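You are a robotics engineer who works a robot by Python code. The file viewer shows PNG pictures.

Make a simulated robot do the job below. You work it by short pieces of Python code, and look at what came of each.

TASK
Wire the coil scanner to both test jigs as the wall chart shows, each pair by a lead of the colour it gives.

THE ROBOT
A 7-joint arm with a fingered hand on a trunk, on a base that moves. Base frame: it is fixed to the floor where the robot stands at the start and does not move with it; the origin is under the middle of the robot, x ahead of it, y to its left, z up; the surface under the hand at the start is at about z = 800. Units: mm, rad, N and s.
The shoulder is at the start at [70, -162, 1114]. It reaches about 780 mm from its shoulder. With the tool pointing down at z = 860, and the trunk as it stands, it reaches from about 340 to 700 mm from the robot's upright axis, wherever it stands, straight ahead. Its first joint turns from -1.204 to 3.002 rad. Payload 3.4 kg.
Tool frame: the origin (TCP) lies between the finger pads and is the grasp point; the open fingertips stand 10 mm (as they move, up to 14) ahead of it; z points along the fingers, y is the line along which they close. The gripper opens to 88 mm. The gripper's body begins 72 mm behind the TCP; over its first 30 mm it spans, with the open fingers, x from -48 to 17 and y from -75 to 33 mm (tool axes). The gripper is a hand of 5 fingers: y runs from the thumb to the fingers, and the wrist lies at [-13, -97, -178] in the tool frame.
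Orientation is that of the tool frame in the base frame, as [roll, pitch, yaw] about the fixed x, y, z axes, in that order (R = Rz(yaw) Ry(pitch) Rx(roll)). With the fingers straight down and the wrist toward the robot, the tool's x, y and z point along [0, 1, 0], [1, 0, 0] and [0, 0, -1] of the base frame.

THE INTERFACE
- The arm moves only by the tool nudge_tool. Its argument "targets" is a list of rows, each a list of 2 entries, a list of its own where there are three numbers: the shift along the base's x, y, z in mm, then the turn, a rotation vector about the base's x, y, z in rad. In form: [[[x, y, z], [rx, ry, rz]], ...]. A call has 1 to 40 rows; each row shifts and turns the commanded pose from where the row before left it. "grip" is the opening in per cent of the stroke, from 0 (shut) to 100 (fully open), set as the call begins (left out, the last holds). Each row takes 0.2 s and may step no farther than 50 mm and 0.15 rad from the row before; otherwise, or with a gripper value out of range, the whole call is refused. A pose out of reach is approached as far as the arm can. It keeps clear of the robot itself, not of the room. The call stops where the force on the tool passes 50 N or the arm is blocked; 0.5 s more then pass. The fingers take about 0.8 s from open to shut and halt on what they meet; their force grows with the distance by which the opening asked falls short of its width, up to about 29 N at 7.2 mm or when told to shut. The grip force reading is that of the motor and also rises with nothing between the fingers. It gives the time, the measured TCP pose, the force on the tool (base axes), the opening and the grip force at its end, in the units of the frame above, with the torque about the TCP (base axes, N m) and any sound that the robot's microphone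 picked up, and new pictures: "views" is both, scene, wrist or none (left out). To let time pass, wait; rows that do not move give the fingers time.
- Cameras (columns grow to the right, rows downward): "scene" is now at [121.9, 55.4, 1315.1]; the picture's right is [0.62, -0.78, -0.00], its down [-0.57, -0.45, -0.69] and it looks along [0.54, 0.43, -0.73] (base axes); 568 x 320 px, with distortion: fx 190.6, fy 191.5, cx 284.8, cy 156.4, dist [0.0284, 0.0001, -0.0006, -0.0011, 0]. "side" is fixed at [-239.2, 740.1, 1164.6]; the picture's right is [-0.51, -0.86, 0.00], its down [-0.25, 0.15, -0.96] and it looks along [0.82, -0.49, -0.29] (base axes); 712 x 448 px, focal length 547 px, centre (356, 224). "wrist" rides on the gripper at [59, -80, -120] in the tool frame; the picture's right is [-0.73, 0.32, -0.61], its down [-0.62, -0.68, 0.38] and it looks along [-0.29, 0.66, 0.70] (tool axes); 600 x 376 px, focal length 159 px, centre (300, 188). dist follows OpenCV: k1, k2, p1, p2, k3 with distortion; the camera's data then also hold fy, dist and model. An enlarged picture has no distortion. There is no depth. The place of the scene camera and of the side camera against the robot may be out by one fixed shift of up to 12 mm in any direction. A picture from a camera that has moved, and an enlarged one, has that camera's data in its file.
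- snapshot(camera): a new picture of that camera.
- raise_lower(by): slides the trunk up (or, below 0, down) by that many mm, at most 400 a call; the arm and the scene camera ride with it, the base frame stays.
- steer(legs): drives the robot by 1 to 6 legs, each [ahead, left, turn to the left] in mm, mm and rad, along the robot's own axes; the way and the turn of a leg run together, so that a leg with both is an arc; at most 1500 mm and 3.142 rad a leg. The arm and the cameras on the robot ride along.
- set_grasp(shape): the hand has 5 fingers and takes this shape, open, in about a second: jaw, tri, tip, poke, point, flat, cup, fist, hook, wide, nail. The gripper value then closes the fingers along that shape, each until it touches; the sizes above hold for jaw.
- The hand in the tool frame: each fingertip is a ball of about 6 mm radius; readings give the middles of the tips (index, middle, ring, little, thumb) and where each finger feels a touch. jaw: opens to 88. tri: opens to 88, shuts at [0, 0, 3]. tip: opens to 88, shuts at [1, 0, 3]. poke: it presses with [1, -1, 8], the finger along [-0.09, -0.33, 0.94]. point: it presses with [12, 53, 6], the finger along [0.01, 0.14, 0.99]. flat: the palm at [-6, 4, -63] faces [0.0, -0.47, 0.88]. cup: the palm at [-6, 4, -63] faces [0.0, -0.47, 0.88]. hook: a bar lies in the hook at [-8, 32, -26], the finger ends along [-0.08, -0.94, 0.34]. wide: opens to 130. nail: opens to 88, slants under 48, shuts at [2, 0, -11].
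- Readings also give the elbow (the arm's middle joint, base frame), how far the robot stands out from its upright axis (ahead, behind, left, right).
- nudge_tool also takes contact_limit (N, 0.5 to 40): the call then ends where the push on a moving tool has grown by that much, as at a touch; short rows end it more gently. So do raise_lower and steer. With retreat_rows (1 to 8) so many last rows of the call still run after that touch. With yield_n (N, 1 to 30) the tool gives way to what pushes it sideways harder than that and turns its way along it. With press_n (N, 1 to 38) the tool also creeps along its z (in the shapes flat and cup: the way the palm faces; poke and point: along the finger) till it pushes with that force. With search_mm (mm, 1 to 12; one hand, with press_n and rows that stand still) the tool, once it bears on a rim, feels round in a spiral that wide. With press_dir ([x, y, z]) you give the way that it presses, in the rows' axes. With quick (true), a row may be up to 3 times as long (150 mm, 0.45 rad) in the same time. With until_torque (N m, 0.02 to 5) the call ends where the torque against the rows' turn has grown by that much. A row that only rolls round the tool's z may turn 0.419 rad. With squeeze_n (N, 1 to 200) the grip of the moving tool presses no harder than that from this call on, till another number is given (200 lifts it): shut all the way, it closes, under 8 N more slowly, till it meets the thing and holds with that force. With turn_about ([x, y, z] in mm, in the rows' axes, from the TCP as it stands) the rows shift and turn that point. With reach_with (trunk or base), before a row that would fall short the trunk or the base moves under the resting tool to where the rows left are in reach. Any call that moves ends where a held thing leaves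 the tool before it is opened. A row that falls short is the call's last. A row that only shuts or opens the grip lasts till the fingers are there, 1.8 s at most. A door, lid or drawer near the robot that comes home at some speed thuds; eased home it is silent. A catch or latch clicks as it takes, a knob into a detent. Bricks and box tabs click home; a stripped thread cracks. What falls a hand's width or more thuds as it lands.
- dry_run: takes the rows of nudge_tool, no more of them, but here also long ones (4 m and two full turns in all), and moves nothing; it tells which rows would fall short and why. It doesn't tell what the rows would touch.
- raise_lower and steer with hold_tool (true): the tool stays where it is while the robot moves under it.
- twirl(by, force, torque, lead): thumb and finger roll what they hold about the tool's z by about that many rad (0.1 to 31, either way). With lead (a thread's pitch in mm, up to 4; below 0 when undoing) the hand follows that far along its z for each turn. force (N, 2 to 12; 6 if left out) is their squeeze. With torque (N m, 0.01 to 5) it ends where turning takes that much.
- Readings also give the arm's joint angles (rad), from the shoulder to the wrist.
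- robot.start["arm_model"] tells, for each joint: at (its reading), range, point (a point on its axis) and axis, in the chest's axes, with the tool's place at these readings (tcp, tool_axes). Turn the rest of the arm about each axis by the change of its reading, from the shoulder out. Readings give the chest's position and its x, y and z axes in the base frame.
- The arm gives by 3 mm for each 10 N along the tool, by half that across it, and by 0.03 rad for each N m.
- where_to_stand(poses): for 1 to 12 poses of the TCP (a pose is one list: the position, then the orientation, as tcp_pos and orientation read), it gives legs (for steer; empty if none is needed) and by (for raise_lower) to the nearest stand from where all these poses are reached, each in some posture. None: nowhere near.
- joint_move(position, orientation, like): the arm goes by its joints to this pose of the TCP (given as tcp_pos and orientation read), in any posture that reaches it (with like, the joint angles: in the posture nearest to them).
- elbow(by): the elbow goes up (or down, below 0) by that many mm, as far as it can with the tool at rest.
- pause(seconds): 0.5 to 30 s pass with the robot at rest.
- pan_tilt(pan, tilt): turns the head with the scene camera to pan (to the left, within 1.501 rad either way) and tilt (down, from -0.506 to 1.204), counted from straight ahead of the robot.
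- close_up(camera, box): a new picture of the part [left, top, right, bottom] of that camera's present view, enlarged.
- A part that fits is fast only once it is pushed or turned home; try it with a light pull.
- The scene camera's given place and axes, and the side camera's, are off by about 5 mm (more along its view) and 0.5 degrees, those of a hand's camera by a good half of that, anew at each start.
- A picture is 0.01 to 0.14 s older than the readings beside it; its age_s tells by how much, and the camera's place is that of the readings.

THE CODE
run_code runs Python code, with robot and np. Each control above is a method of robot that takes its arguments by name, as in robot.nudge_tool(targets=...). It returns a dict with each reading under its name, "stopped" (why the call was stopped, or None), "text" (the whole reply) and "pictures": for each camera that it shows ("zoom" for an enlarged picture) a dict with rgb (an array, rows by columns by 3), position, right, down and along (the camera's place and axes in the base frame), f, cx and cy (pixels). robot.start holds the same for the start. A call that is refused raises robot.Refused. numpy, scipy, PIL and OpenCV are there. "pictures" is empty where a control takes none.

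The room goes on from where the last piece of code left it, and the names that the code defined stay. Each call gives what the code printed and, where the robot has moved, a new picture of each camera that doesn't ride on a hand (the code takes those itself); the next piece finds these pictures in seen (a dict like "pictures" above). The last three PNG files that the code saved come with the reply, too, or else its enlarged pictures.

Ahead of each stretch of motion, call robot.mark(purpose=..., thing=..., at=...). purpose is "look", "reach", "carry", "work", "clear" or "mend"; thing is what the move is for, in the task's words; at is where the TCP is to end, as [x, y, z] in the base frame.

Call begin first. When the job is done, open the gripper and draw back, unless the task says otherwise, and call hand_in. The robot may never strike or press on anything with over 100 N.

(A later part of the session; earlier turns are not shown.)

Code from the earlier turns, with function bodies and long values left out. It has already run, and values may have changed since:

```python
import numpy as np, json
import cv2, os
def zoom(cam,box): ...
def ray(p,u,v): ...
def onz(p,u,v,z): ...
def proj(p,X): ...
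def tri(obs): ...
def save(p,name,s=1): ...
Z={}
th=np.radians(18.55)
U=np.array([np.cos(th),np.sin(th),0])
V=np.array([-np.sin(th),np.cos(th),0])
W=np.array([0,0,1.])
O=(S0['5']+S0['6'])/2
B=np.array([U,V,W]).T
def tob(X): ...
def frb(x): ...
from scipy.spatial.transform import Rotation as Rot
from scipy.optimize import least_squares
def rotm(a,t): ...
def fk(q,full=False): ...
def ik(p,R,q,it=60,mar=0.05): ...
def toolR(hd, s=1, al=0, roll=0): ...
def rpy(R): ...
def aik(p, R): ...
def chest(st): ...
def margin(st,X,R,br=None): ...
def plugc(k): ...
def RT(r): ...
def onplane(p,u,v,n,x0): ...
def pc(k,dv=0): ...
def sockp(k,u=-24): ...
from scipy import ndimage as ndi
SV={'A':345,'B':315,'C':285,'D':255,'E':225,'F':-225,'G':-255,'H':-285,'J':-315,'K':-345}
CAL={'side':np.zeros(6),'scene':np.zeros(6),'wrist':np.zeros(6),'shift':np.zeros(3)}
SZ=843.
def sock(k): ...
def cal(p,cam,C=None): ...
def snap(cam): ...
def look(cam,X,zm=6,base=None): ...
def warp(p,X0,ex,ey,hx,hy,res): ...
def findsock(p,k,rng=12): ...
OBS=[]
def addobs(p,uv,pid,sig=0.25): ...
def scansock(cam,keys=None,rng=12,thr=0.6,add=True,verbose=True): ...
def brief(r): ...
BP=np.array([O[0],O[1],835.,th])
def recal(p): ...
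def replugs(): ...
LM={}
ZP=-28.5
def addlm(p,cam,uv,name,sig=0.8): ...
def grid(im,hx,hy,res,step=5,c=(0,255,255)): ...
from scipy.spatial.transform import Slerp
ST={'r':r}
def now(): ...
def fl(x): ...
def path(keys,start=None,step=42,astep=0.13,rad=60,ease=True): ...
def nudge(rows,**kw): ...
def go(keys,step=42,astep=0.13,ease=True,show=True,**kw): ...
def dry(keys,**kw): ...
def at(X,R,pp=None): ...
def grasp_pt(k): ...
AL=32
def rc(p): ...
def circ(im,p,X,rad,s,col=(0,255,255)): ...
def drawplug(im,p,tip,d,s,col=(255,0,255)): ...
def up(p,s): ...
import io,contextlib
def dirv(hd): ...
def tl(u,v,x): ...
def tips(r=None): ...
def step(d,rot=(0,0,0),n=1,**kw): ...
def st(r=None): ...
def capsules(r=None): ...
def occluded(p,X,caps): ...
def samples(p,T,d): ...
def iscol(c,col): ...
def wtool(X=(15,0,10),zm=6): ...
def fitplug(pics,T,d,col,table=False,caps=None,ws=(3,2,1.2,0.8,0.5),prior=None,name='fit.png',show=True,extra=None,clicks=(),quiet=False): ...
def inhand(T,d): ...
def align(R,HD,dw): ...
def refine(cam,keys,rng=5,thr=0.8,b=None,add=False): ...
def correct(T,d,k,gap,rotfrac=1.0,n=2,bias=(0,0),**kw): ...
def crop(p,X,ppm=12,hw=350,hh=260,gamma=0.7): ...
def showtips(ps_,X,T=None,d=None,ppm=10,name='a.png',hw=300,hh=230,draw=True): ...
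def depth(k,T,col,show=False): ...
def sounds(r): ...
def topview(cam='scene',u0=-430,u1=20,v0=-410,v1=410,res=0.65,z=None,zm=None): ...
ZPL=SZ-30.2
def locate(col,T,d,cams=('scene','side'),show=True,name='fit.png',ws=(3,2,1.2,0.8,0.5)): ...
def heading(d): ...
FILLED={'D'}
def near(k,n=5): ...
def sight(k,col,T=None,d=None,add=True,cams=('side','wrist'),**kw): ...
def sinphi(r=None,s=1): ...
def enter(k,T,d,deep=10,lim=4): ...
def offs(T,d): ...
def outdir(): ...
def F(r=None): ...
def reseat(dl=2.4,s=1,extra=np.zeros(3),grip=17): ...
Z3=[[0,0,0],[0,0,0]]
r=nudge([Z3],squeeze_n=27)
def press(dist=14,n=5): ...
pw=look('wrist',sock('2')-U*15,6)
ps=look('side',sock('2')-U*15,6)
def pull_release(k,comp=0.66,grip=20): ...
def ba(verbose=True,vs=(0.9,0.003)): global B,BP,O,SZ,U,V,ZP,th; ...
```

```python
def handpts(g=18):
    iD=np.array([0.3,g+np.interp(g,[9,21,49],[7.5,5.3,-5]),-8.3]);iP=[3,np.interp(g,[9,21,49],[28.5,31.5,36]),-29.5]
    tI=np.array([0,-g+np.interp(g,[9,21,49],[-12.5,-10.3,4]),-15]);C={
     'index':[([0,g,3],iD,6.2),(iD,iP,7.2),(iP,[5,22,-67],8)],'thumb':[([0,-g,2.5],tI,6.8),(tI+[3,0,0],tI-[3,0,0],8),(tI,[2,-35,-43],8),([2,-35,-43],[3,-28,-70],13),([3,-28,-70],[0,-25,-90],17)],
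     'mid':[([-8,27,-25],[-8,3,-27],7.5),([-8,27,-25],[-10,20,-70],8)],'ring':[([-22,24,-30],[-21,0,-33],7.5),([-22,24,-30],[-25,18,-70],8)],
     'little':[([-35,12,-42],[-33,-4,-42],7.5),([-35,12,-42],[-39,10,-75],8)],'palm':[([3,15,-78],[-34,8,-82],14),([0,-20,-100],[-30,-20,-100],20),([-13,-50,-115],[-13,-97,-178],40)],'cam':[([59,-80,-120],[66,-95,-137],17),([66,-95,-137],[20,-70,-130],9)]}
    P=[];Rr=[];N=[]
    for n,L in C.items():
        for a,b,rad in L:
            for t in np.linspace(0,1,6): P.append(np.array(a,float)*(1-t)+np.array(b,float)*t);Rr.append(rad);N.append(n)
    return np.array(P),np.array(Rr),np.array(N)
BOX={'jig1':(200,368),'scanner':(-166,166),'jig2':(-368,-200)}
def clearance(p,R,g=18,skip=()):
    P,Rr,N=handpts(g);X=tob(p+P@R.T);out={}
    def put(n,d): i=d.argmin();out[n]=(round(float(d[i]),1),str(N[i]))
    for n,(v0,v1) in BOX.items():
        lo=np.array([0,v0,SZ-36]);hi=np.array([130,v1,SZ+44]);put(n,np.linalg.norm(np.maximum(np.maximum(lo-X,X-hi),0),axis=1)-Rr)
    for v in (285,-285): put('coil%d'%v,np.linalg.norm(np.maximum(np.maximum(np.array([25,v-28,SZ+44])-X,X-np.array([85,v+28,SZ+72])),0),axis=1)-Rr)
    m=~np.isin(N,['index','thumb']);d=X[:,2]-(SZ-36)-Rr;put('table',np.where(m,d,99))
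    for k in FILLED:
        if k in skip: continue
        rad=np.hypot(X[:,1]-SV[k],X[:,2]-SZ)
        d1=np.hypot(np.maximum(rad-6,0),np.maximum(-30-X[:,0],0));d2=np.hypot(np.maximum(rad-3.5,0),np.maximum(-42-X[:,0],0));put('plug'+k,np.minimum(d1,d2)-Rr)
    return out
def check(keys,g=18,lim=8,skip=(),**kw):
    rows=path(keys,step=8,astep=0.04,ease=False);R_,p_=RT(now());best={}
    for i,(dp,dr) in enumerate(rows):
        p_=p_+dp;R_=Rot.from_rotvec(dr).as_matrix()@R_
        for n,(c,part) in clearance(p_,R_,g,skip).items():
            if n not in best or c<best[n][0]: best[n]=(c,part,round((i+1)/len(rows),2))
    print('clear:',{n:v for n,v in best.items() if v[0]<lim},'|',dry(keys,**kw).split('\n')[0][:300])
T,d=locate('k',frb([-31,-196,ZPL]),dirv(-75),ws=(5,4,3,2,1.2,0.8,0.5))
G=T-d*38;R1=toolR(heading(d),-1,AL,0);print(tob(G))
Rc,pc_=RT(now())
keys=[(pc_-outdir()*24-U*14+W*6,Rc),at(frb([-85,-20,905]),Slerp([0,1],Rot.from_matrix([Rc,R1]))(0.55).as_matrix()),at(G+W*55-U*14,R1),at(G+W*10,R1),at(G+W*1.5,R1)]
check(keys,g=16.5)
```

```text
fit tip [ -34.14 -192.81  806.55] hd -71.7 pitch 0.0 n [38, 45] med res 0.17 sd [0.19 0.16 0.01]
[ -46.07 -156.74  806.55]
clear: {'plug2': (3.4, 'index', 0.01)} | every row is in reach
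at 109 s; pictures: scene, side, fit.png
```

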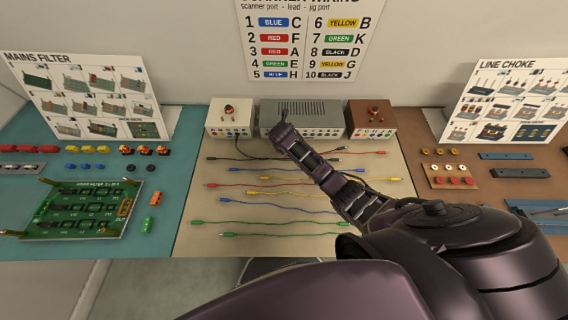

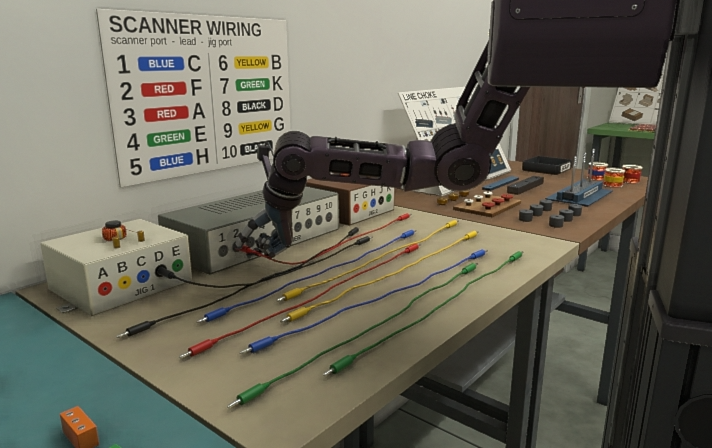

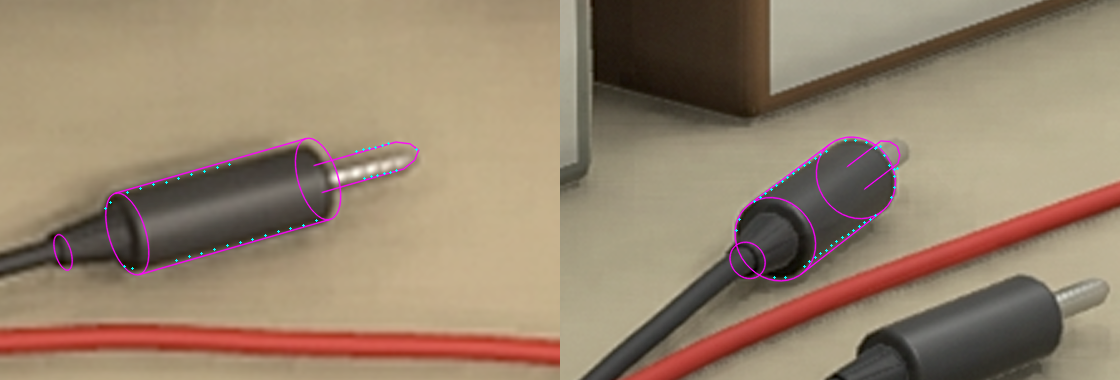

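```python
ST['thing']='black lead, plug for scanner port 8'
Gb=G+R1[:,1]*1.0
robot.mark(purpose='reach',thing=ST['thing'],at=fl(at(G+W*2,R1)[0]))
keys=keys[:3]+[at(Gb+W*16,R1)]
r=go(keys,step=36,astep=0.14,grip=20);st()
p1=look('side',G,6);p2=look('wrist',G,5);p3=look('scene',G,6)
showtips([p1,p2,p3],G+W*8,T,d,6,hw=230,hh=220)
```

```text
go 22 rows; err [1.44 0.12 0.01] [-0.21  0.17  0.15] F [-0.44  0.57 -0.6 ] gap 18.5 0.0 q [ 1.11  1.03 -2.1   1.69  0.07 -1.06  1.46] cz 1280.9 stop None
tips [ -29.13 -151.94  821.96] [ -57.99 -160.52  823.1 ] F [-0.44  0.57 -0.6 ] gap 18.5 gf 0.0 stop None []
at 114 s; pictures: scene, side, a.png
```

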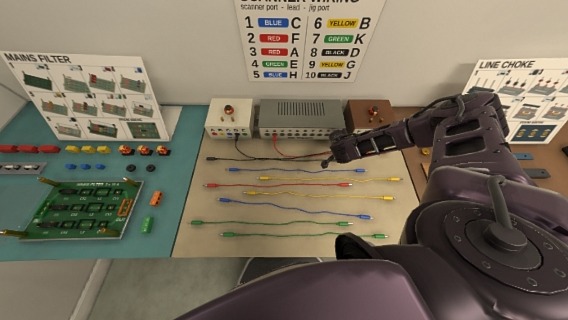

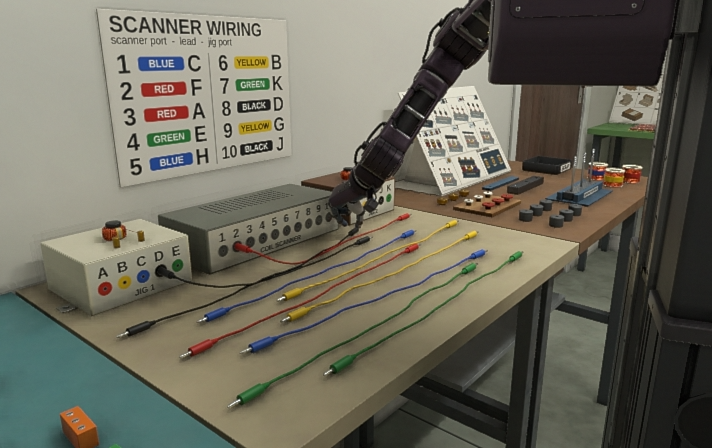

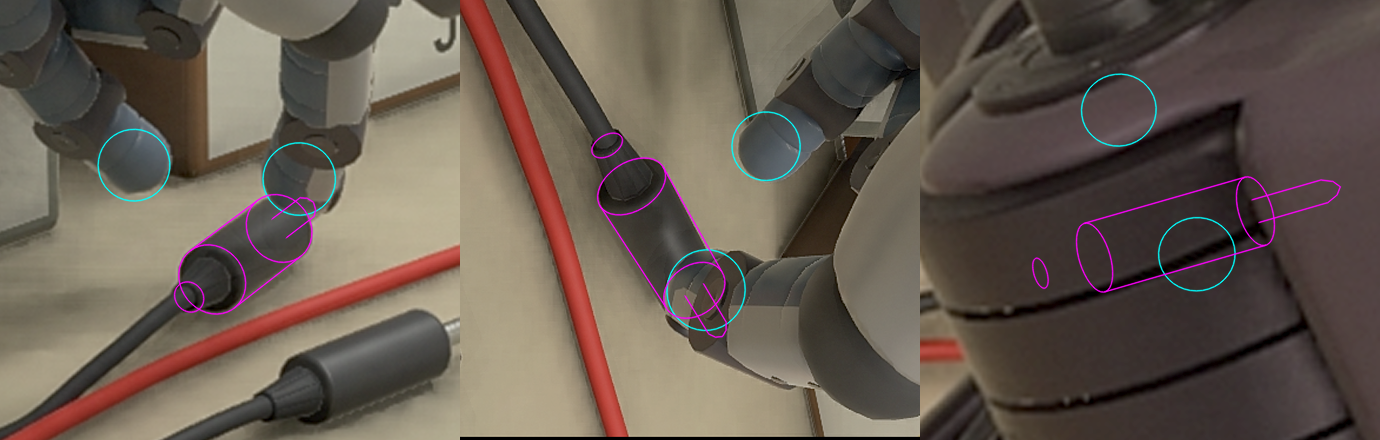

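```python
def descend(G,R1,bias=0.0):
    c=sum(tips())/2;lat=(G+R1[:,1]*bias-c);lat[2]=0;h=c[2]-G[2]
    rows=[]
    if h>8: rows+=[[fl(lat/2-W*(h-6)/2),[0,0,0]]]*2;h=6;lat=lat*0
    n=int(np.ceil((h+2.5)/1.5));rows+=[[fl(lat*(i==0)-W*1.5),[0,0,0]] for i in range(n)]
    r=nudge(rows,contact_limit=2.0);st();return r
def pinch(s):
    r=nudge([[fl(W*0.2),[0,0,0]]]*2,grip=0,squeeze_n=12);st();print(r['fingertips'][0],r['fingertips'][4],'contact below centres',sinphi(s=s))
r=descend(G,R1,0.8)
zt=np.mean([x[2] for x in tips()])-G[2];print('height over axis',zt)
if r['stopped'] and zt<3.2: pinch(-1)
p1=look('side',G,6);p2=look('wrist',G,6)
showtips([p1,p2],G,T,d,10,hw=330,hh=220)
```

```text
tips [ -31.98 -152.24  807.95] [ -60.51 -160.55  808.55] F [-0.62  1.9   2.1 ] gap 16.7 gf 0.1 stop stopped in row 7: the force on the tool changed by as much as was asked; the commanded pose now lies on the row's line, as far along as the tool got []
height over axis 1.7014070851510041
tips [ -39.78 -153.83  808.03] [ -55.31 -160.04  809.53] F [-0.67 -0.41  2.6 ] gap 2.0 gf 12.0 stop None [('touch', [[0.2, 3.9, 4.2], None, None, None, [-0.6, -5.9, 3.4]])]
[0.9, 7.3, 3.5] [-0.7, -9.4, 2.8] contact below centres [0.2, 0.6]
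at 117 s; pictures: scene, side, a.png
```

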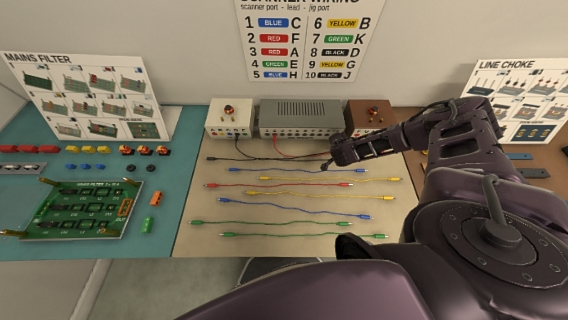

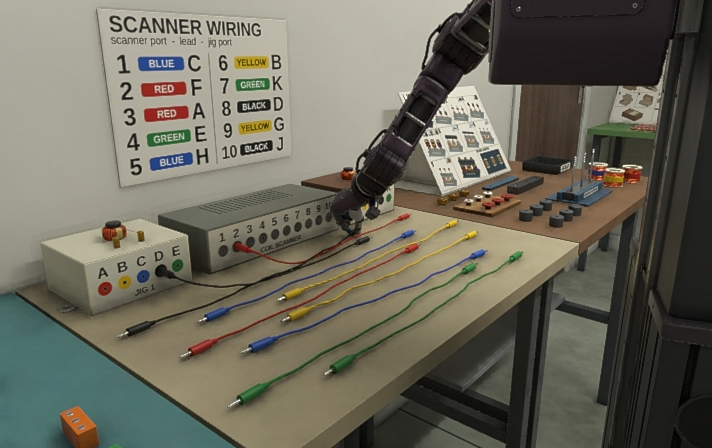

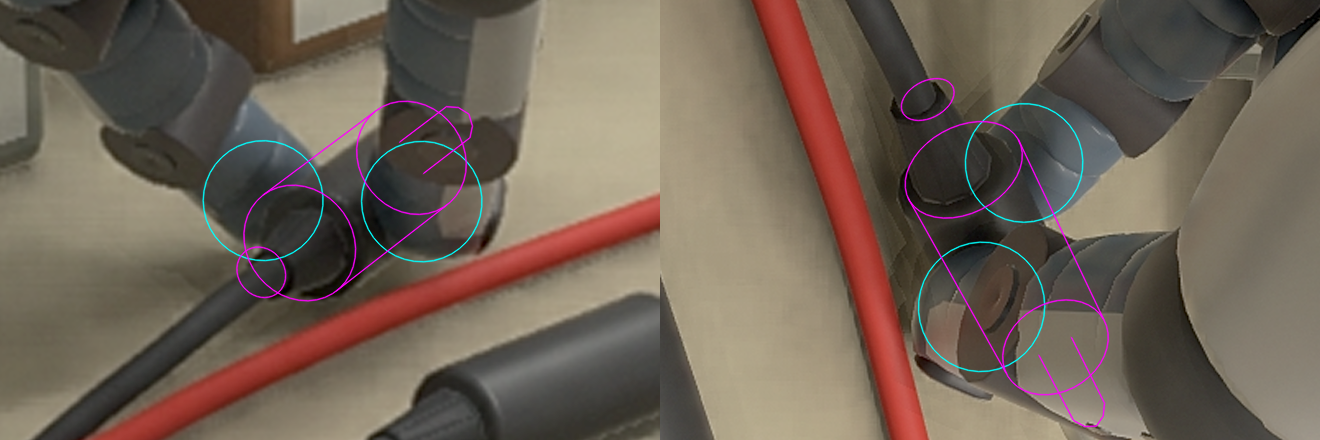

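```python
robot.mark(purpose='carry',thing=ST['thing'],at=fl(sock('8')-U*45))
r=step([-3,2,14],n=2);st();print(r['fingertips'][0],r['fingertips'][4],sinphi(s=-1))
sh=np.array([-3,2,14])@B.T
p1=look('side',G+sh,6);p2=look('wrist',G+sh,6)
T2,d2=fitplug([p1,p2],T+sh,d,'k',prior=(3,0.08));inhand(T2,d2)
showtips([p1,p2],G+sh,None,None,12,hw=330,hh=220,draw=False)
```

```text
tips [ -43.97 -152.83  820.93] [ -59.51 -159.03  822.43] F [ 0.44 -0.57 -0.4 ] gap 2.0 gf 11.8 stop None [('touch', [[1.5, 6.0, 4.3], None, None, None, [-0.5, -6.1, 4.1]])]
[0.9, 7.3, 3.5] [-0.7, -9.4, 2.8] [1.0, 1.2]
fit tip [ -40.32 -188.58  819.89] hd -70.9 pitch -0.4 n [17, 11] med res 0.15 sd [1.04 0.69 0.82]
in hand: tip [-28.27  -0.5   23.01] dir [-0.84  0.01  0.54] alpha 32.5 yaw 0.8 pinch at 34.6 from tip, axis off [0.81 0.09 1.28]
at 118 s; pictures: scene, side, fit.png, a.png
```

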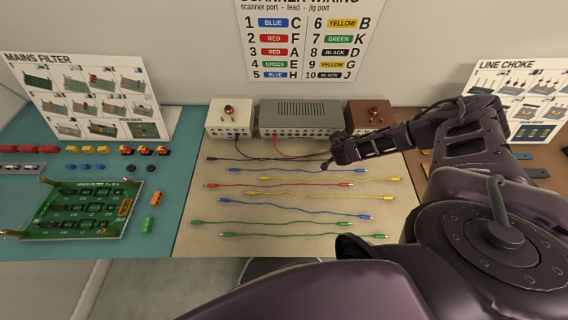

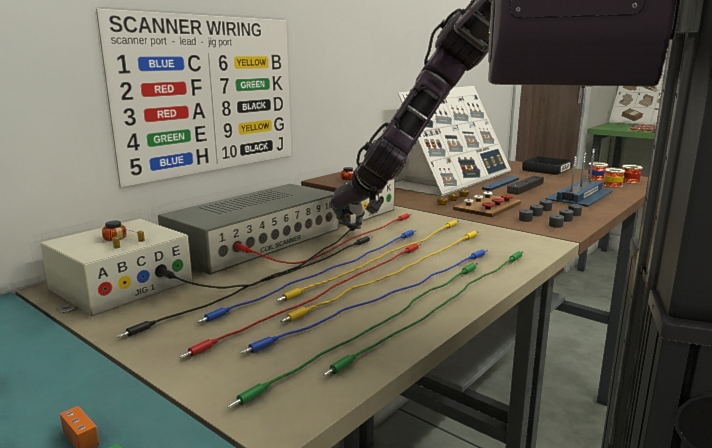

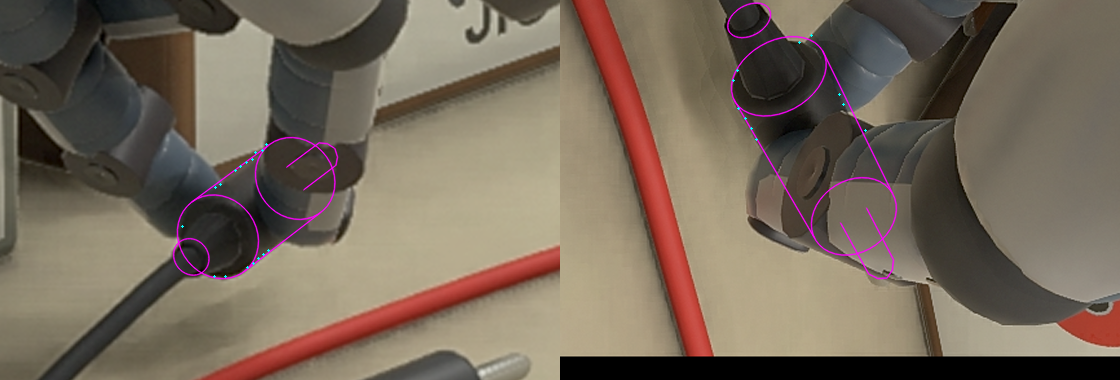

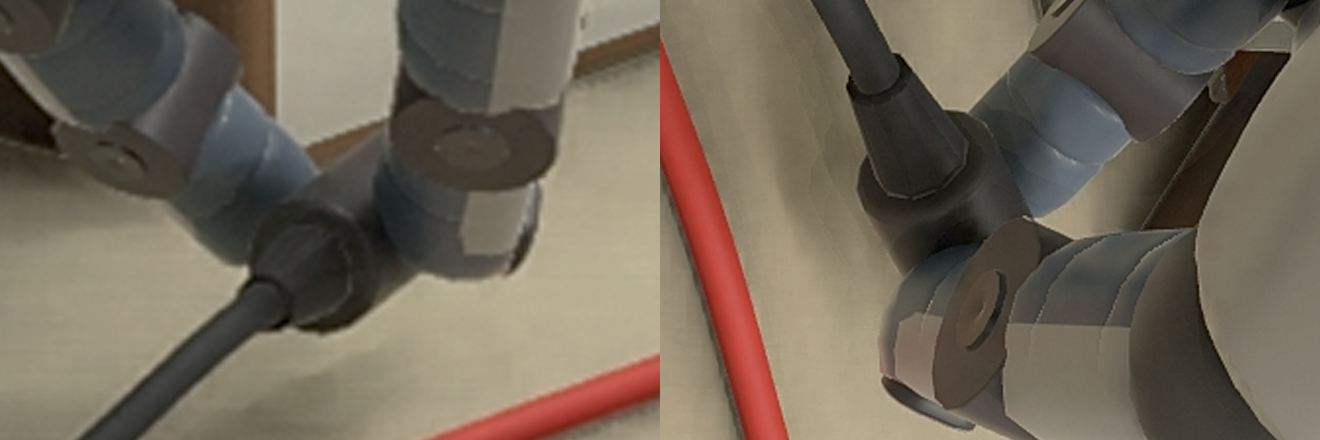

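```python
def samples(p,T,d):
    w=T-d*25-p['position'];w/=np.linalg.norm(w);a=np.cross(d,w);a/=np.linalg.norm(a);b=np.cross(a,d);b*=np.sign(b@w)
    S=[];front=(w@d)<0;cw=abs(w@d);tn=cw/np.sqrt(1-cw*cw)
    for sg in (1,-1):
        for l in np.linspace(18,44,14): S.append((l,sg*6,0,sg*a,0))
        for l in np.linspace(3.5,12.5 if front else max(4.5,15-5.6*tn),6): S.append((l,sg*2,0,sg*a,1))
        for l in np.linspace(min(54,47+4.8*tn),55.3,4): S.append((l,sg*np.interp(l,[46,56],[3.65,2.55]),0,sg*a,4))
    for t in np.linspace(-1.1,1.1,9):
        sb=1 if front else -1
        if abs(t)>0.45 or not front: S.append((16.2,5.85*np.sin(t),sb*5.85*np.cos(t),d*0.6+(a*np.sin(t)+sb*b*np.cos(t))*cw,2))
        if abs(t)>0.8 or front: S.append((45.8,5.85*np.sin(t),-sb*5.85*np.cos(t),-d*0.6+(a*np.sin(t)-sb*b*np.cos(t))*cw,2))
    S.append((0,0,0,d,3))
    return np.array([s[:3] for s in S],float),np.array([s[3] for s in S]),np.array([s[4] for s in S]),a,b
def fitplug(pics,T,d,col,table=False,caps=None,ws=(3,2,1.2,0.8,0.5),prior=None,name='fit.png',show=True,extra=None,clicks=(),quiet=False):
    T=np.array(T,float);d=np.array(d,float);caps=capsules() if caps is None else caps
    ims=[cv2.GaussianBlur(p['rgb'].astype(np.float32),(0,0),0.8) for p in pics];T_0,d_0=T.copy(),d.copy()
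    for w in ws:
        D=[]
        for p,im in zip(pics,ims):
            S,N,K,a,b=samples(p,T,d);X=T-S[:,:1]*d+S[:,1:2]*a+S[:,2:3]*b
            uv=proj(p,X);tn=proj(p,X+d*0.1)-uv;n=proj(p,X+N*0.1)-uv
            side=(K<2)|(K==4);pn=np.c_[-tn[:,1],tn[:,0]];pn*=np.sign((pn*n).sum(1))[:,None];n[side]=pn[side];n/=np.linalg.norm(n,axis=1)[:,None]
            ppm=p['f']/((X-p['position'])@p['along']);ppm[side]=np.abs(((proj(p,X+a*0.1)-uv)*n).sum(1))[side]*10
            ts=np.arange(-w-1.2,w+1.21,0.1)
            Q=(uv[:,None,:]+n[:,None,:]*(ts[None,:,None]*ppm[:,None,None])-0.5).astype(np.float32)
            pr=cv2.remap(im,Q[...,0],Q[...,1],cv2.INTER_LINEAR);lp=np.log(pr+25)
            k=max(2,int(round(10/ppm.mean()*1.0)));g=np.zeros(pr.shape[:2]);g[:,k:-k]=np.linalg.norm(lp[:,2*k:]-lp[:,:-2*k],axis=2)
            ic=iscol(pr,col).astype(float);inn=np.roll(ndi.uniform_filter1d(ic,5,axis=1),8,1);out=np.roll(ndi.uniform_filter1d(ic,5,axis=1),-8,1)
            bar=(K%2==0)[:,None];win=(np.abs(ts)<=w+1e-6)*np.exp(-0.5*(ts/(1.3*w))**2)
            i1=np.where(K==1)[0];h=len(i1)//2;gc=g.copy()
            calm=np.roll(ndi.uniform_filter1d(g,5,axis=1),-(k+4),1);gp=np.sqrt(np.clip(np.minimum(g,0.6)-calm,1e-4,None))
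            pair=gp[i1[:h]]*gp[i1[h:]][:,::-1];gc[i1[:h]]=pair;gc[i1[h:]]=pair[:,::-1]
            sc_=gc*np.where(bar,inn*(1-(0.7 if col=='k' else 0.95)*out),1)*win
            j=sc_.argmax(1);ii=np.arange(len(j));jj=np.clip(j[:,None]+np.arange(-3,4),0,len(ts)-1);gg=gc[ii[:,None],jj]**4+1e-12;tb=(gg*ts[jj]).sum(1)/gg.sum(1)
            ok=(sc_[ii,j]>np.where(K==1,0.04,0.07))&~occluded(p,X,caps)&(uv[:,0]>5)&(uv[:,1]>5)&(uv[:,0]<im.shape[1]-5)&(uv[:,1]<im.shape[0]-5)
            ok&=tob(X)[:,0]<-0.5
            if w>2.5: ok&=K%2==0
            if w>1.5: ok&=K!=3
            D.append((p,S[ok],a,b,n[ok],(uv+n*(tb*ppm)[:,None])[ok],ppm[ok],np.array([1,0.8,0.8,0.6,0.9])[K[ok]]*min(1,ppm.mean()/3)))
        e1=np.cross(W,d);e1/=np.linalg.norm(e1);e2=np.cross(d,e1)
        def un(x):
            if table: x=np.r_[x[0],x[1],0,x[2],0]
            dd=d+e1*x[3]+e2*x[4];dd/=np.linalg.norm(dd);return T-d*30+x[:3]+dd*30,dd
        def res(x):
            T_,d_=un(x);o=[]
            for p,S,a,b,n,f,ppm,wt in D:
                if len(S): o.append(((proj(p,T_-S[:,:1]*d_+S[:,1:2]*a+S[:,2:3]*b)-f)*n).sum(1)/ppm*wt/0.2)
            for p,l,uv_ in clicks: o.append(np.tile((proj(p,T_-d_*l)-uv_)/(p['f']/((T_-p['position'])@p['along']))/0.3,6))
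            sp,sa=prior or (8,0.3)
            o.append((T_-d_*36-(T_0-d_0*36))/sp);o.append((d_-d_0)/sa)
            if extra is not None: o.append(extra(T_,d_))
            return np.concatenate(o)
        s=least_squares(res,np.zeros(3 if table else 5),loss='cauchy' if w<2.5 else 'soft_l1',f_scale=max(1.2,1.5*w),x_scale=[1,1,.03] if table else [1,1,1,.03,.03]);T,d=un(s.x)
    if show:
        tiles=[];ST['tiles']=[]
        for p,S,a,b,n,f,ppm,wt in D:
            q=crop(p,T-d*24,8,260,170,0.75);ST['tiles'].append(q);im=q['rgb'].copy();drawplug(im,q,T,d,1);s_=q['f']/p['f']
            for x in f: cv2.circle(im,(int((x[0]-p['cx'])*s_+q['cx']),int((x[1]-p['cy'])*s_+q['cy'])),1,(0,255,255),-1)
            tiles.append(im)
        save(np.hstack(tiles),name)
    C=np.linalg.inv(s.jac.T@s.jac+1e-9*np.eye(len(s.x)));sd=np.sqrt(np.diag(C))
    if not table:
        J=np.c_[np.eye(3),e1*30,e2*30];sd=np.sqrt(np.diag(B.T@J@C@J.T@B))
    ST['sd']=sd;ST['n']=[len(x[1]) for x in D];ST['res']=np.median(np.abs(s.fun))*0.2
    if not quiet: print('fit tip',tob(T),'hd %.1f pitch %.1f'%(np.degrees(np.arctan2(d@V,d@U)),np.degrees(np.arcsin(d[2]))),'n',ST['n'],'med res %.2f'%ST['res'],'sd',sd[:3].round(2))
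    return T,d
HT=np.array([-30.5,-0.6,24.6]);HD=np.array([-0.843,0.0,0.537]);HD/=np.linalg.norm(HD)
Ri=align(toolR(0,-1,AL,0),HD,U)
keys=[at(frb([-66,-120,842]),toolR(-35,-1,AL,0)),at(sock('8')-U*8,Ri,HT)]
check(keys,g=9,lim=15)
r=go(keys,step=22,astep=0.14);st();print(sinphi(s=-1))
if not r['stopped']: T,d=sight('8','k')
Z['a']=look('side',sock('8')-U*30+W*20,6);Z['c']=snap('wrist');p3=look('scene',sock('8')-U*30,6)
save(np.hstack([Z['a']['rgb'][:376,100:612],Z['c']['rgb'],cv2.resize(p3['rgb'],(668,376))[:,150:520]]),'a.png')
```

```text
clear: {} | every row is in reach
go 10 rows; err [-3.55 -6.65  1.89] [ 0.35  0.39 -7.71] F [ 0.35  0.41 -0.2 ] gap 0.5 12.0 q [ 0.99  1.2  -1.89  1.65 -0.85 -0.15  1.36] cz 1281.0 stop stopped in row 10: the held thing left the tool; the commanded pose is now the measured one
tips [-50.66 -78.18 840.31] [-49.02 -84.07 843.21] F [ 0.35  0.41 -0.2 ] gap 0.5 gf 12.0 stop stopped in row 10: the held thing left the tool; the commanded pose is now the measured one []
[None, None]
at 121 s; pictures: scene, side, a.png
```

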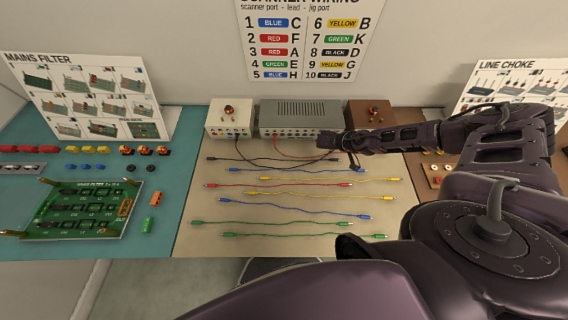

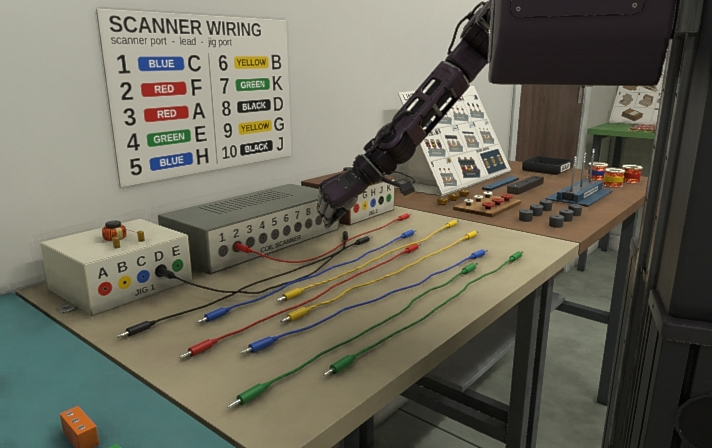

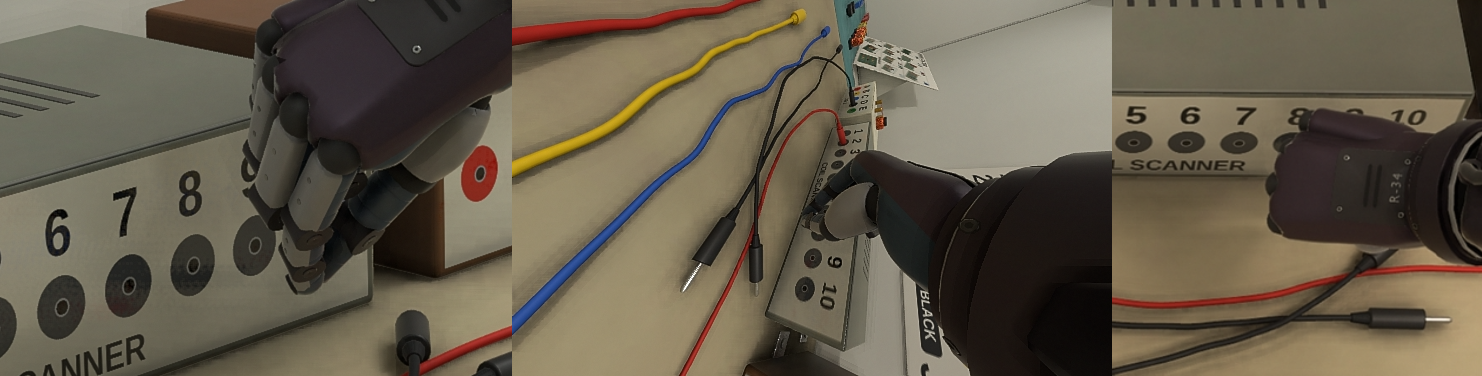

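```python
pw=snap('wrist')
t=onz(pw,756-512,296,ZPL);l=onz(pw,756-512,234,ZPL);print(tob(t),tob(l))
d=(t-l)/np.linalg.norm(t-l)
T,d=locate('k',t,d,cams=('side','wrist'),ws=(5,4,3,2,1.2,0.8,0.5))
G=T-d*37
def topcrop(cam,X,h=45,res=0.2,zm=5,z=None):
    p=look(cam,X,zm);X=np.array(X,float);X[2]=z or SZ-34
    return (255*(warp(p,X,-V,-U,h*1.3,h,res)/255.)**0.75).astype(np.uint8)
im=topcrop('wrist',G,zm=3.5)
R1=toolR(heading(d),-1,AL,0)
for y in (15,-15):
    q=tob(G+R1[:,1]*y)-tob(G);cv2.circle(im,(int((58.5-q[1])/0.2),int((45-q[0])/0.2)),30,(0,255,255),1)
save(im,'a.png')
```

```text
[ -33.09 -152.89  806.55] [ -67.73 -110.72  806.55]
fit tip [ -31.61 -153.57  806.55] hd -50.4 pitch 0.0 n [36, 59] med res 0.23 sd [0.1  0.07 0.  ]
at 121 s; pictures: fit.png, a.png
```

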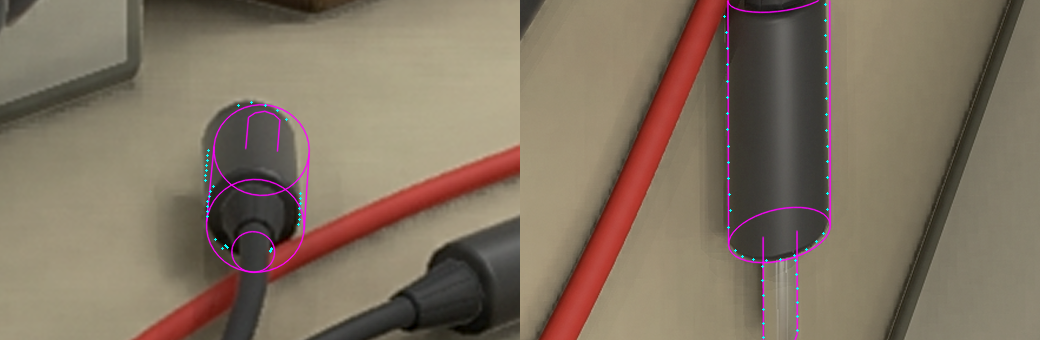

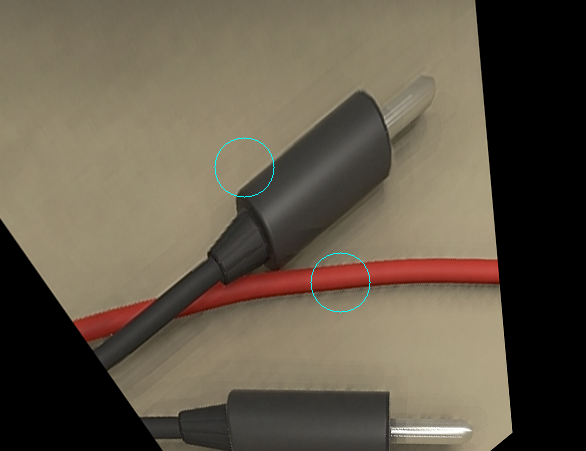

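```python
T,d=fitplug([look('side',G,6)],T,d,'k',table=True,prior=(1.5,0.02),show=False)
G=T-d*29;R1=toolR(heading(d),-1,AL,0)
robot.mark(purpose='mend',thing=ST['thing'],at=fl(at(G+W*2,R1)[0]))
keys=[at(G+W*26+V*8,R1),at(G+W*14+R1[:,1]*0.5,R1)];check(keys,g=14.5)
r=go(keys,step=18,astep=0.14,grip=18);st()
p1=look('side',G,6);p2=look('wrist',G,6)
showtips([p1,p2],G+W*6,T,d,9,hw=300,hh=200)
```

```text
fit tip [ -29.03 -153.91  806.55] hd -49.2 pitch 0.0 n [48] med res 0.14 sd [0.32 0.2  0.  ]
clear: {} | every row is in reach
go 7 rows; err [ 1.74 -0.95  0.51] [-0.2   0.19  0.32] F [-0.13 -0.06 -0.4 ] gap 17.7 0.0 q [ 1.08  1.1  -2.09  1.73 -0.22 -0.81  1.35] cz 1280.0 stop None
tips [ -35.34 -122.89  820.86] [ -57.93 -142.01  821.9 ] F [-0.13 -0.06 -0.4 ] gap 17.7 gf 0.0 stop None []
at 123 s; pictures: scene, side, a.png
```

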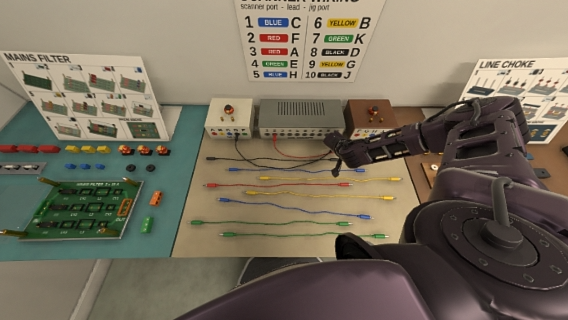

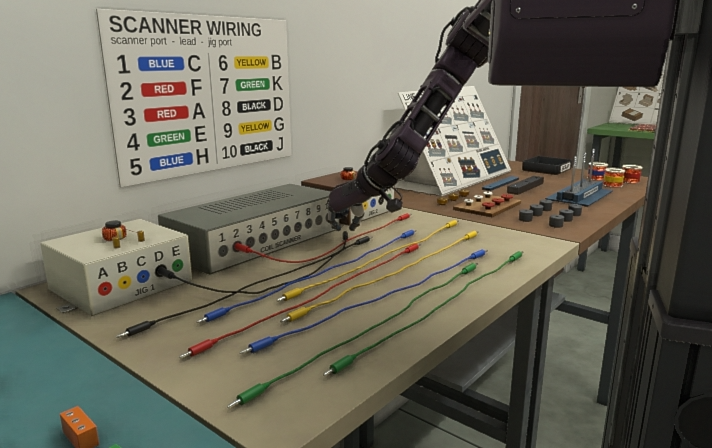

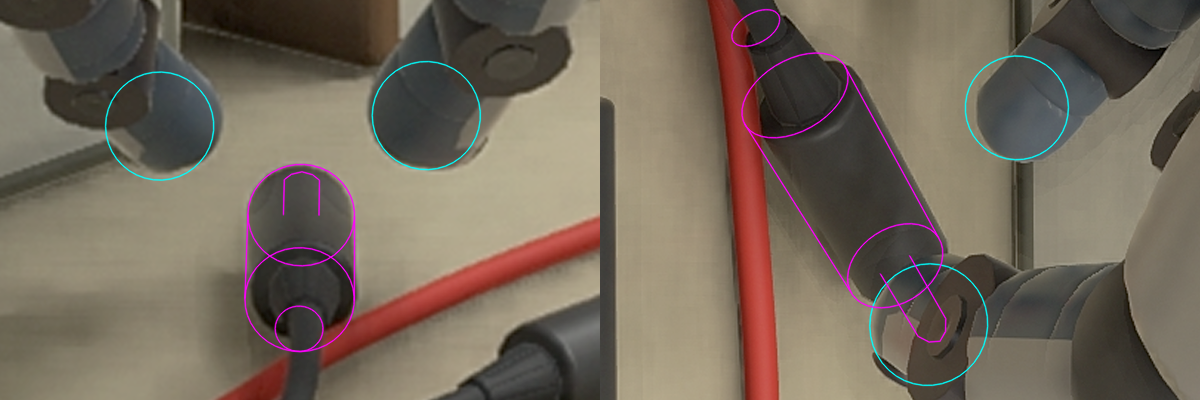

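```python
rows=[[fl(-W*4),[0,0,0]]]*2+[[fl(-W*1.5),[0,0,0]]]*6
r=nudge(rows,contact_limit=2.0);st()
p0=look('side',G,6)
def pinch(s,sq=4):
    r=nudge([[fl(W*0.3),[0,0,0]]],grip=0,squeeze_n=sq);st();f=np.array(r['fingertips']);print(f[0],f[4],'dist %.1f'%np.linalg.norm(f[0]-f[4]),'contact below centres',sinphi(s=s),r['time'])
pinch(-1)
p1=look('side',G,6)
showtips([p0,p1],G+W*3,None,None,14,hw=330,hh=200,draw=False)
```

```text
tips [ -37.21 -121.81  808.5 ] [ -58.9  -141.21  808.63] F [-0.41  0.35  0.7 ] gap 15.8 gf 0.0 stop stopped in row 8: the force on the tool changed by as much as was asked; the commanded pose now lies on the row's line, as far along as the tool got []
tips [ -39.5  -124.    807.64] [ -54.46 -138.78  808.12] F [ 0.57 -0.19 -0.5 ] gap 7.4 gf 4.0 stop None [('touch', [[0.8, 7.1, 3.8], None, None, None, [1.1, -5.5, 3.9]])]
[ 0.8 11.3  3.2] [-0.5 -9.7  3.5] dist 21.0 contact below centres [0.5, 1.2] 126.0
at 126 s; pictures: scene, side, a.png
```

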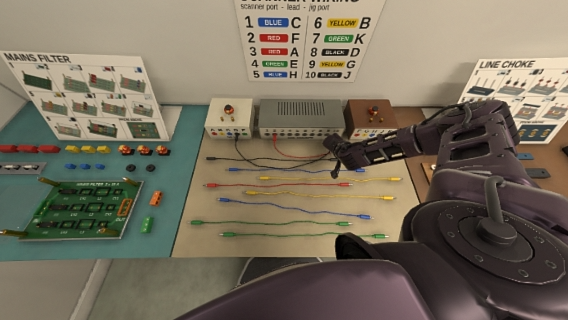

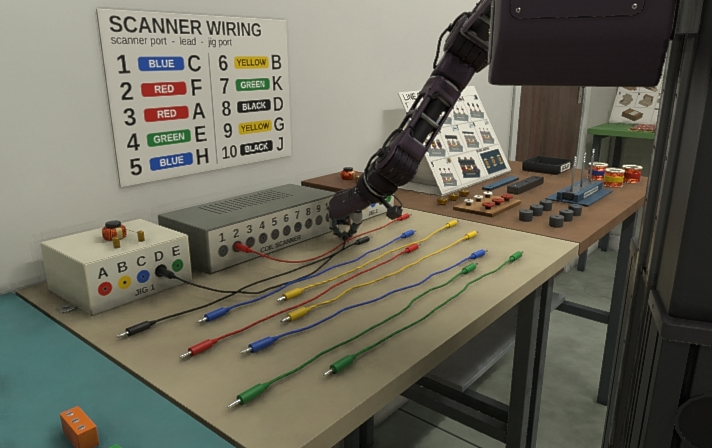

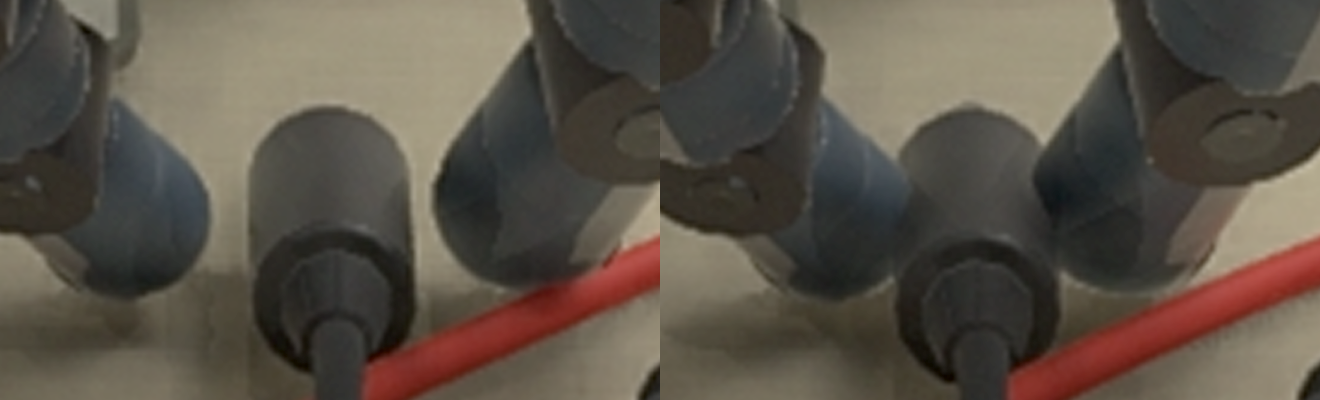

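```python
robot.mark(purpose='carry',thing=ST['thing'],at=fl(sock('8')-U*38))
def nominal(s,l,dl=2.3,al=None):
    a=np.radians(al or AL);f=np.array(now()['fingertips']);y=(f[0,1]+f[4,1])/2*0.5
    HD=np.array([s*np.cos(a),0,np.sin(a)]);return np.array([0.2,y-0.3,3.1])+HD*l+np.array([-s*np.sin(a),0,np.cos(a)])*dl,HD
HT,HD=nominal(-1,29.5)
Ri=toolR(0,-1,AL,0);Rc,pc_=RT(now())
keys=[(pc_+W*16-U*2,Rc),at(sock('8')-U*7,Ri,HT)]
check(keys,g=10,lim=15)
r=go(keys,step=22,astep=0.13);st();print(sinphi(s=-1),r['fingertips'][0],r['fingertips'][4])
if not r['stopped']: T,d=sight('8','k')
```

```text
clear: {} | every row is in reach
go 9 rows; err [-0.78  0.63 -1.89] [ 0.17 -0.14 -0.18] F [ 0.76  1.01 -0.4 ] gap 8.0 3.9 q [ 0.7   1.18 -1.46  1.54 -0.99  0.11  1.31] cz 1280.0 stop None
tips [-37.69 -63.17 836.8 ] [-38.77 -83.36 837.04] F [ 0.76  1.01 -0.4 ] gap 8.0 gf 3.9 stop None [('touch', [[1.5, 7.2, 3.9], None, None, None, [1.5, -5.0, 2.8]])]
[1.0, 0.3] [0.8, 11.3, 3.2] [1.5, -8.9, 2.4]
side sockets 8(0.0 0.0) 7(0.1 0.0) 6(0.0 -0.0) corr [-0.   -0.01  0.  ] [-0.  0. -0.] res 0.02
wrist sockets 9(-0.2 -0.9) 10(-0.3 -0.9) corr [0.51 0.35 0.61] [-0.2 -0.3  0.3] res 0.03
fit tip [ -9.8  -74.53 837.9 ] hd -0.8 pitch 2.2 n [32, 30] med res 0.07 sd [0.16 0.32 0.21]
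   to socket: gap 9.80 dv 0.47 dz 1.15
in hand: tip [-23.45   0.03  17.09] dir [-0.87 -0.01  0.5 ] alpha 30.0 yaw -0.6 pinch at 28.5 from tip, axis off [ 0.05 -0.87  0.07]
at 129 s; pictures: scene, side, fit.png
```

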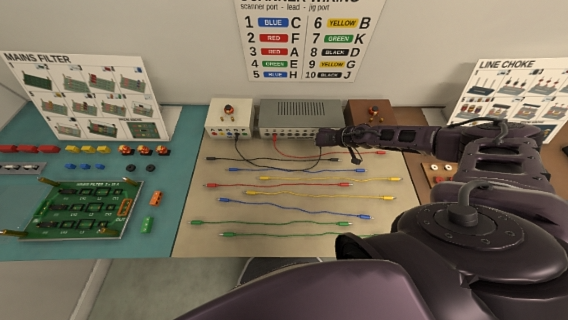

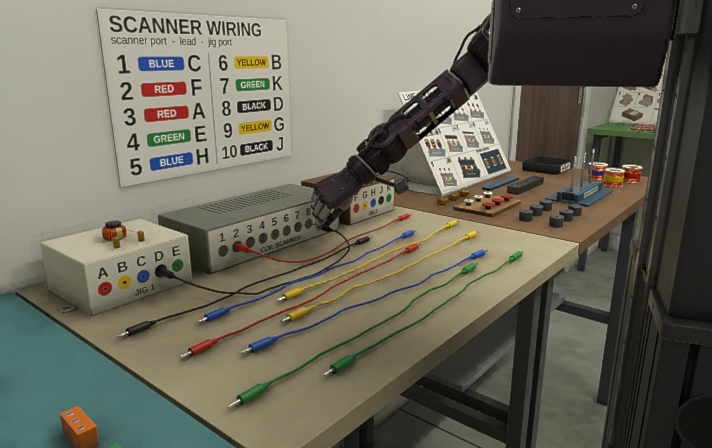

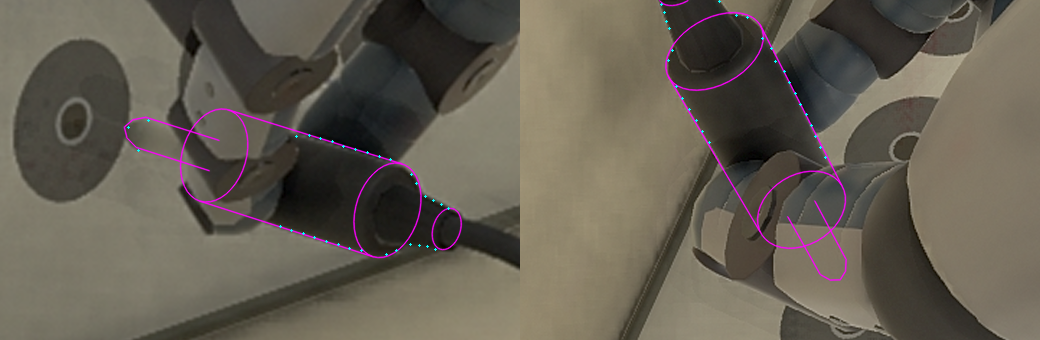

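```python
ST['thing']='black lead, plug into scanner port 8'
T=enter('8',T,d,deep=9,lim=3)
print(clearance(RT(now())[1],RT(now())[0],10))
T,d=sight('8','k',T,U,add=True,prior=(3,0.06));print(offs(T,d),sinphi(s=-1))
save(np.hstack([look('side',sock('8')-U*20+W*20,6)['rgb'][:376,100:612],look('wrist',sock('8')-U*20+W*15,3)['rgb']]),'a.png')
```

```text
tips [-21.16 -65.31 836.89] [-21.61 -84.52 838.09] F [-2.37 -0.14  0.  ] gap 6.6 gf 3.4 stop stopped in row 7: the force on the tool changed by as much as was asked; the commanded pose now lies on the row's line, as far along as the tool got [('touch', [[0.3, 7.7, 4.9], None, None, None, [0.8, -4.7, 2.8]])]
{'jig1': (243.3, 'index'), 'scanner': (9.8, 'ring'), 'jig2': (78.9, 'palm'), 'coil285': (303.6, 'mid'), 'coil-285': (122.9, 'palm'), 'table': (57.5, 'mid'), 'plug2': (142.0, 'index'), 'plugD': (290.6, 'index')}
side sockets 7(0.0 0.0) 6(0.0 -0.0) corr [-0. -0.  0.] [-0. -0. -0.] res 0.01
wrist sockets 9(0.0 0.3) 10(-0.1 0.4) corr [ 0.15  0.1  -0.42] [ 0.5  0.1 -0.2] res 0.04
fit tip [  6.04 -75.23 837.32] hd -1.1 pitch 1.2 n [29, 31] med res 0.04 sd [0.17 0.29 0.19]
   to socket: gap -6.04 dv -0.23 dz 0.57
in hand: tip [-22.26   1.24  16.64] dir [-0.87 -0.03  0.48] alpha 28.9 yaw -1.6 pinch at 27.4 from tip, axis off [0.37 0.19 0.67]
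(array([ 0.02,  0.19, -0.76]), np.float64(27.41512946936292)) [0.7, 0.4]
at 131 s; pictures: scene, side, fit.png, a.png
```

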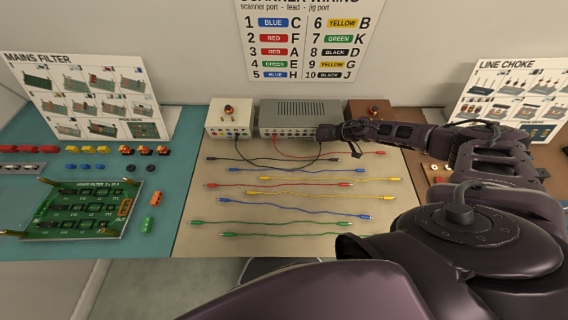

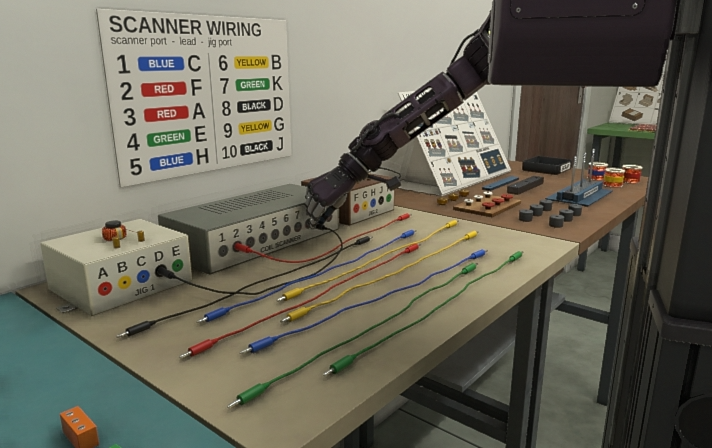

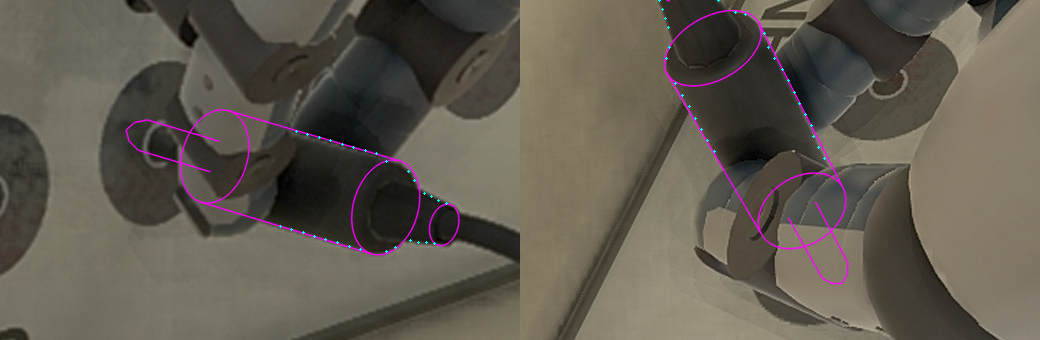

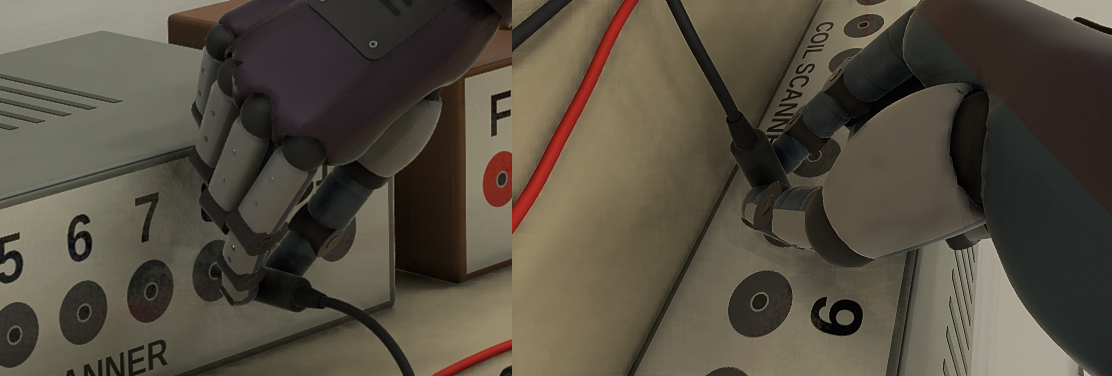

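```python
r=nudge([[fl(outdir()*0.7),[0,0,0]]]*2,squeeze_n=12);st();print(sinphi(s=-1))
r=step([6,0,0],n=3,contact_limit=6);st();print(sinphi(s=-1))
T,d=sight('8','k',T+U*3,U,add=False,prior=(3,0.06));print(offs(T,d))
```

```text
tips [-21.59 -64.42 837.59] [-22.45 -82.33 838.09] F [-1.27 -0.31  0.9 ] gap 6.8 gf 11.9 stop None [('touch', [[0.9, 6.7, 3.7], None, None, None, [0.7, -4.1, 2.7]])]
[0.7, 0.3]
tips [-19.67 -65.11 836.42] [-20.43 -83.02 837.04] F [-6.45 -0.34  1.7 ] gap 6.9 gf 12.3 stop None [('touch', [[1.2, 7.1, 4.0], None, None, None, [2.3, -3.1, 3.0]])]
[1.1, 1.4]
side sockets 7(0.0 0.0) 6(0.0 -0.0) corr [-0. -0.  0.] [-0. -0. -0.] res 0.01
wrist sockets 9(-0.7 0.3) 10(-0.7 0.4) corr [-0.22  0.63 -0.17] [ 0.7  0.1 -0.3] res 0.03
fit tip [  7.32 -75.74 837.33] hd -3.1 pitch 4.5 n [30, 30] med res 0.11 sd [0.18 0.29 0.2 ]
   to socket: gap -7.32 dv -0.74 dz 0.58
in hand: tip [-23.    -0.92  15.62] dir [-0.9  -0.07  0.43] alpha 25.4 yaw -3.9 pinch at 27.4 from tip, axis off [ 0.68 -0.21  1.39]
(array([ 0.11, -0.21, -1.54]), np.float64(27.383048931091803))
at 133 s; pictures: scene, side, fit.png
```

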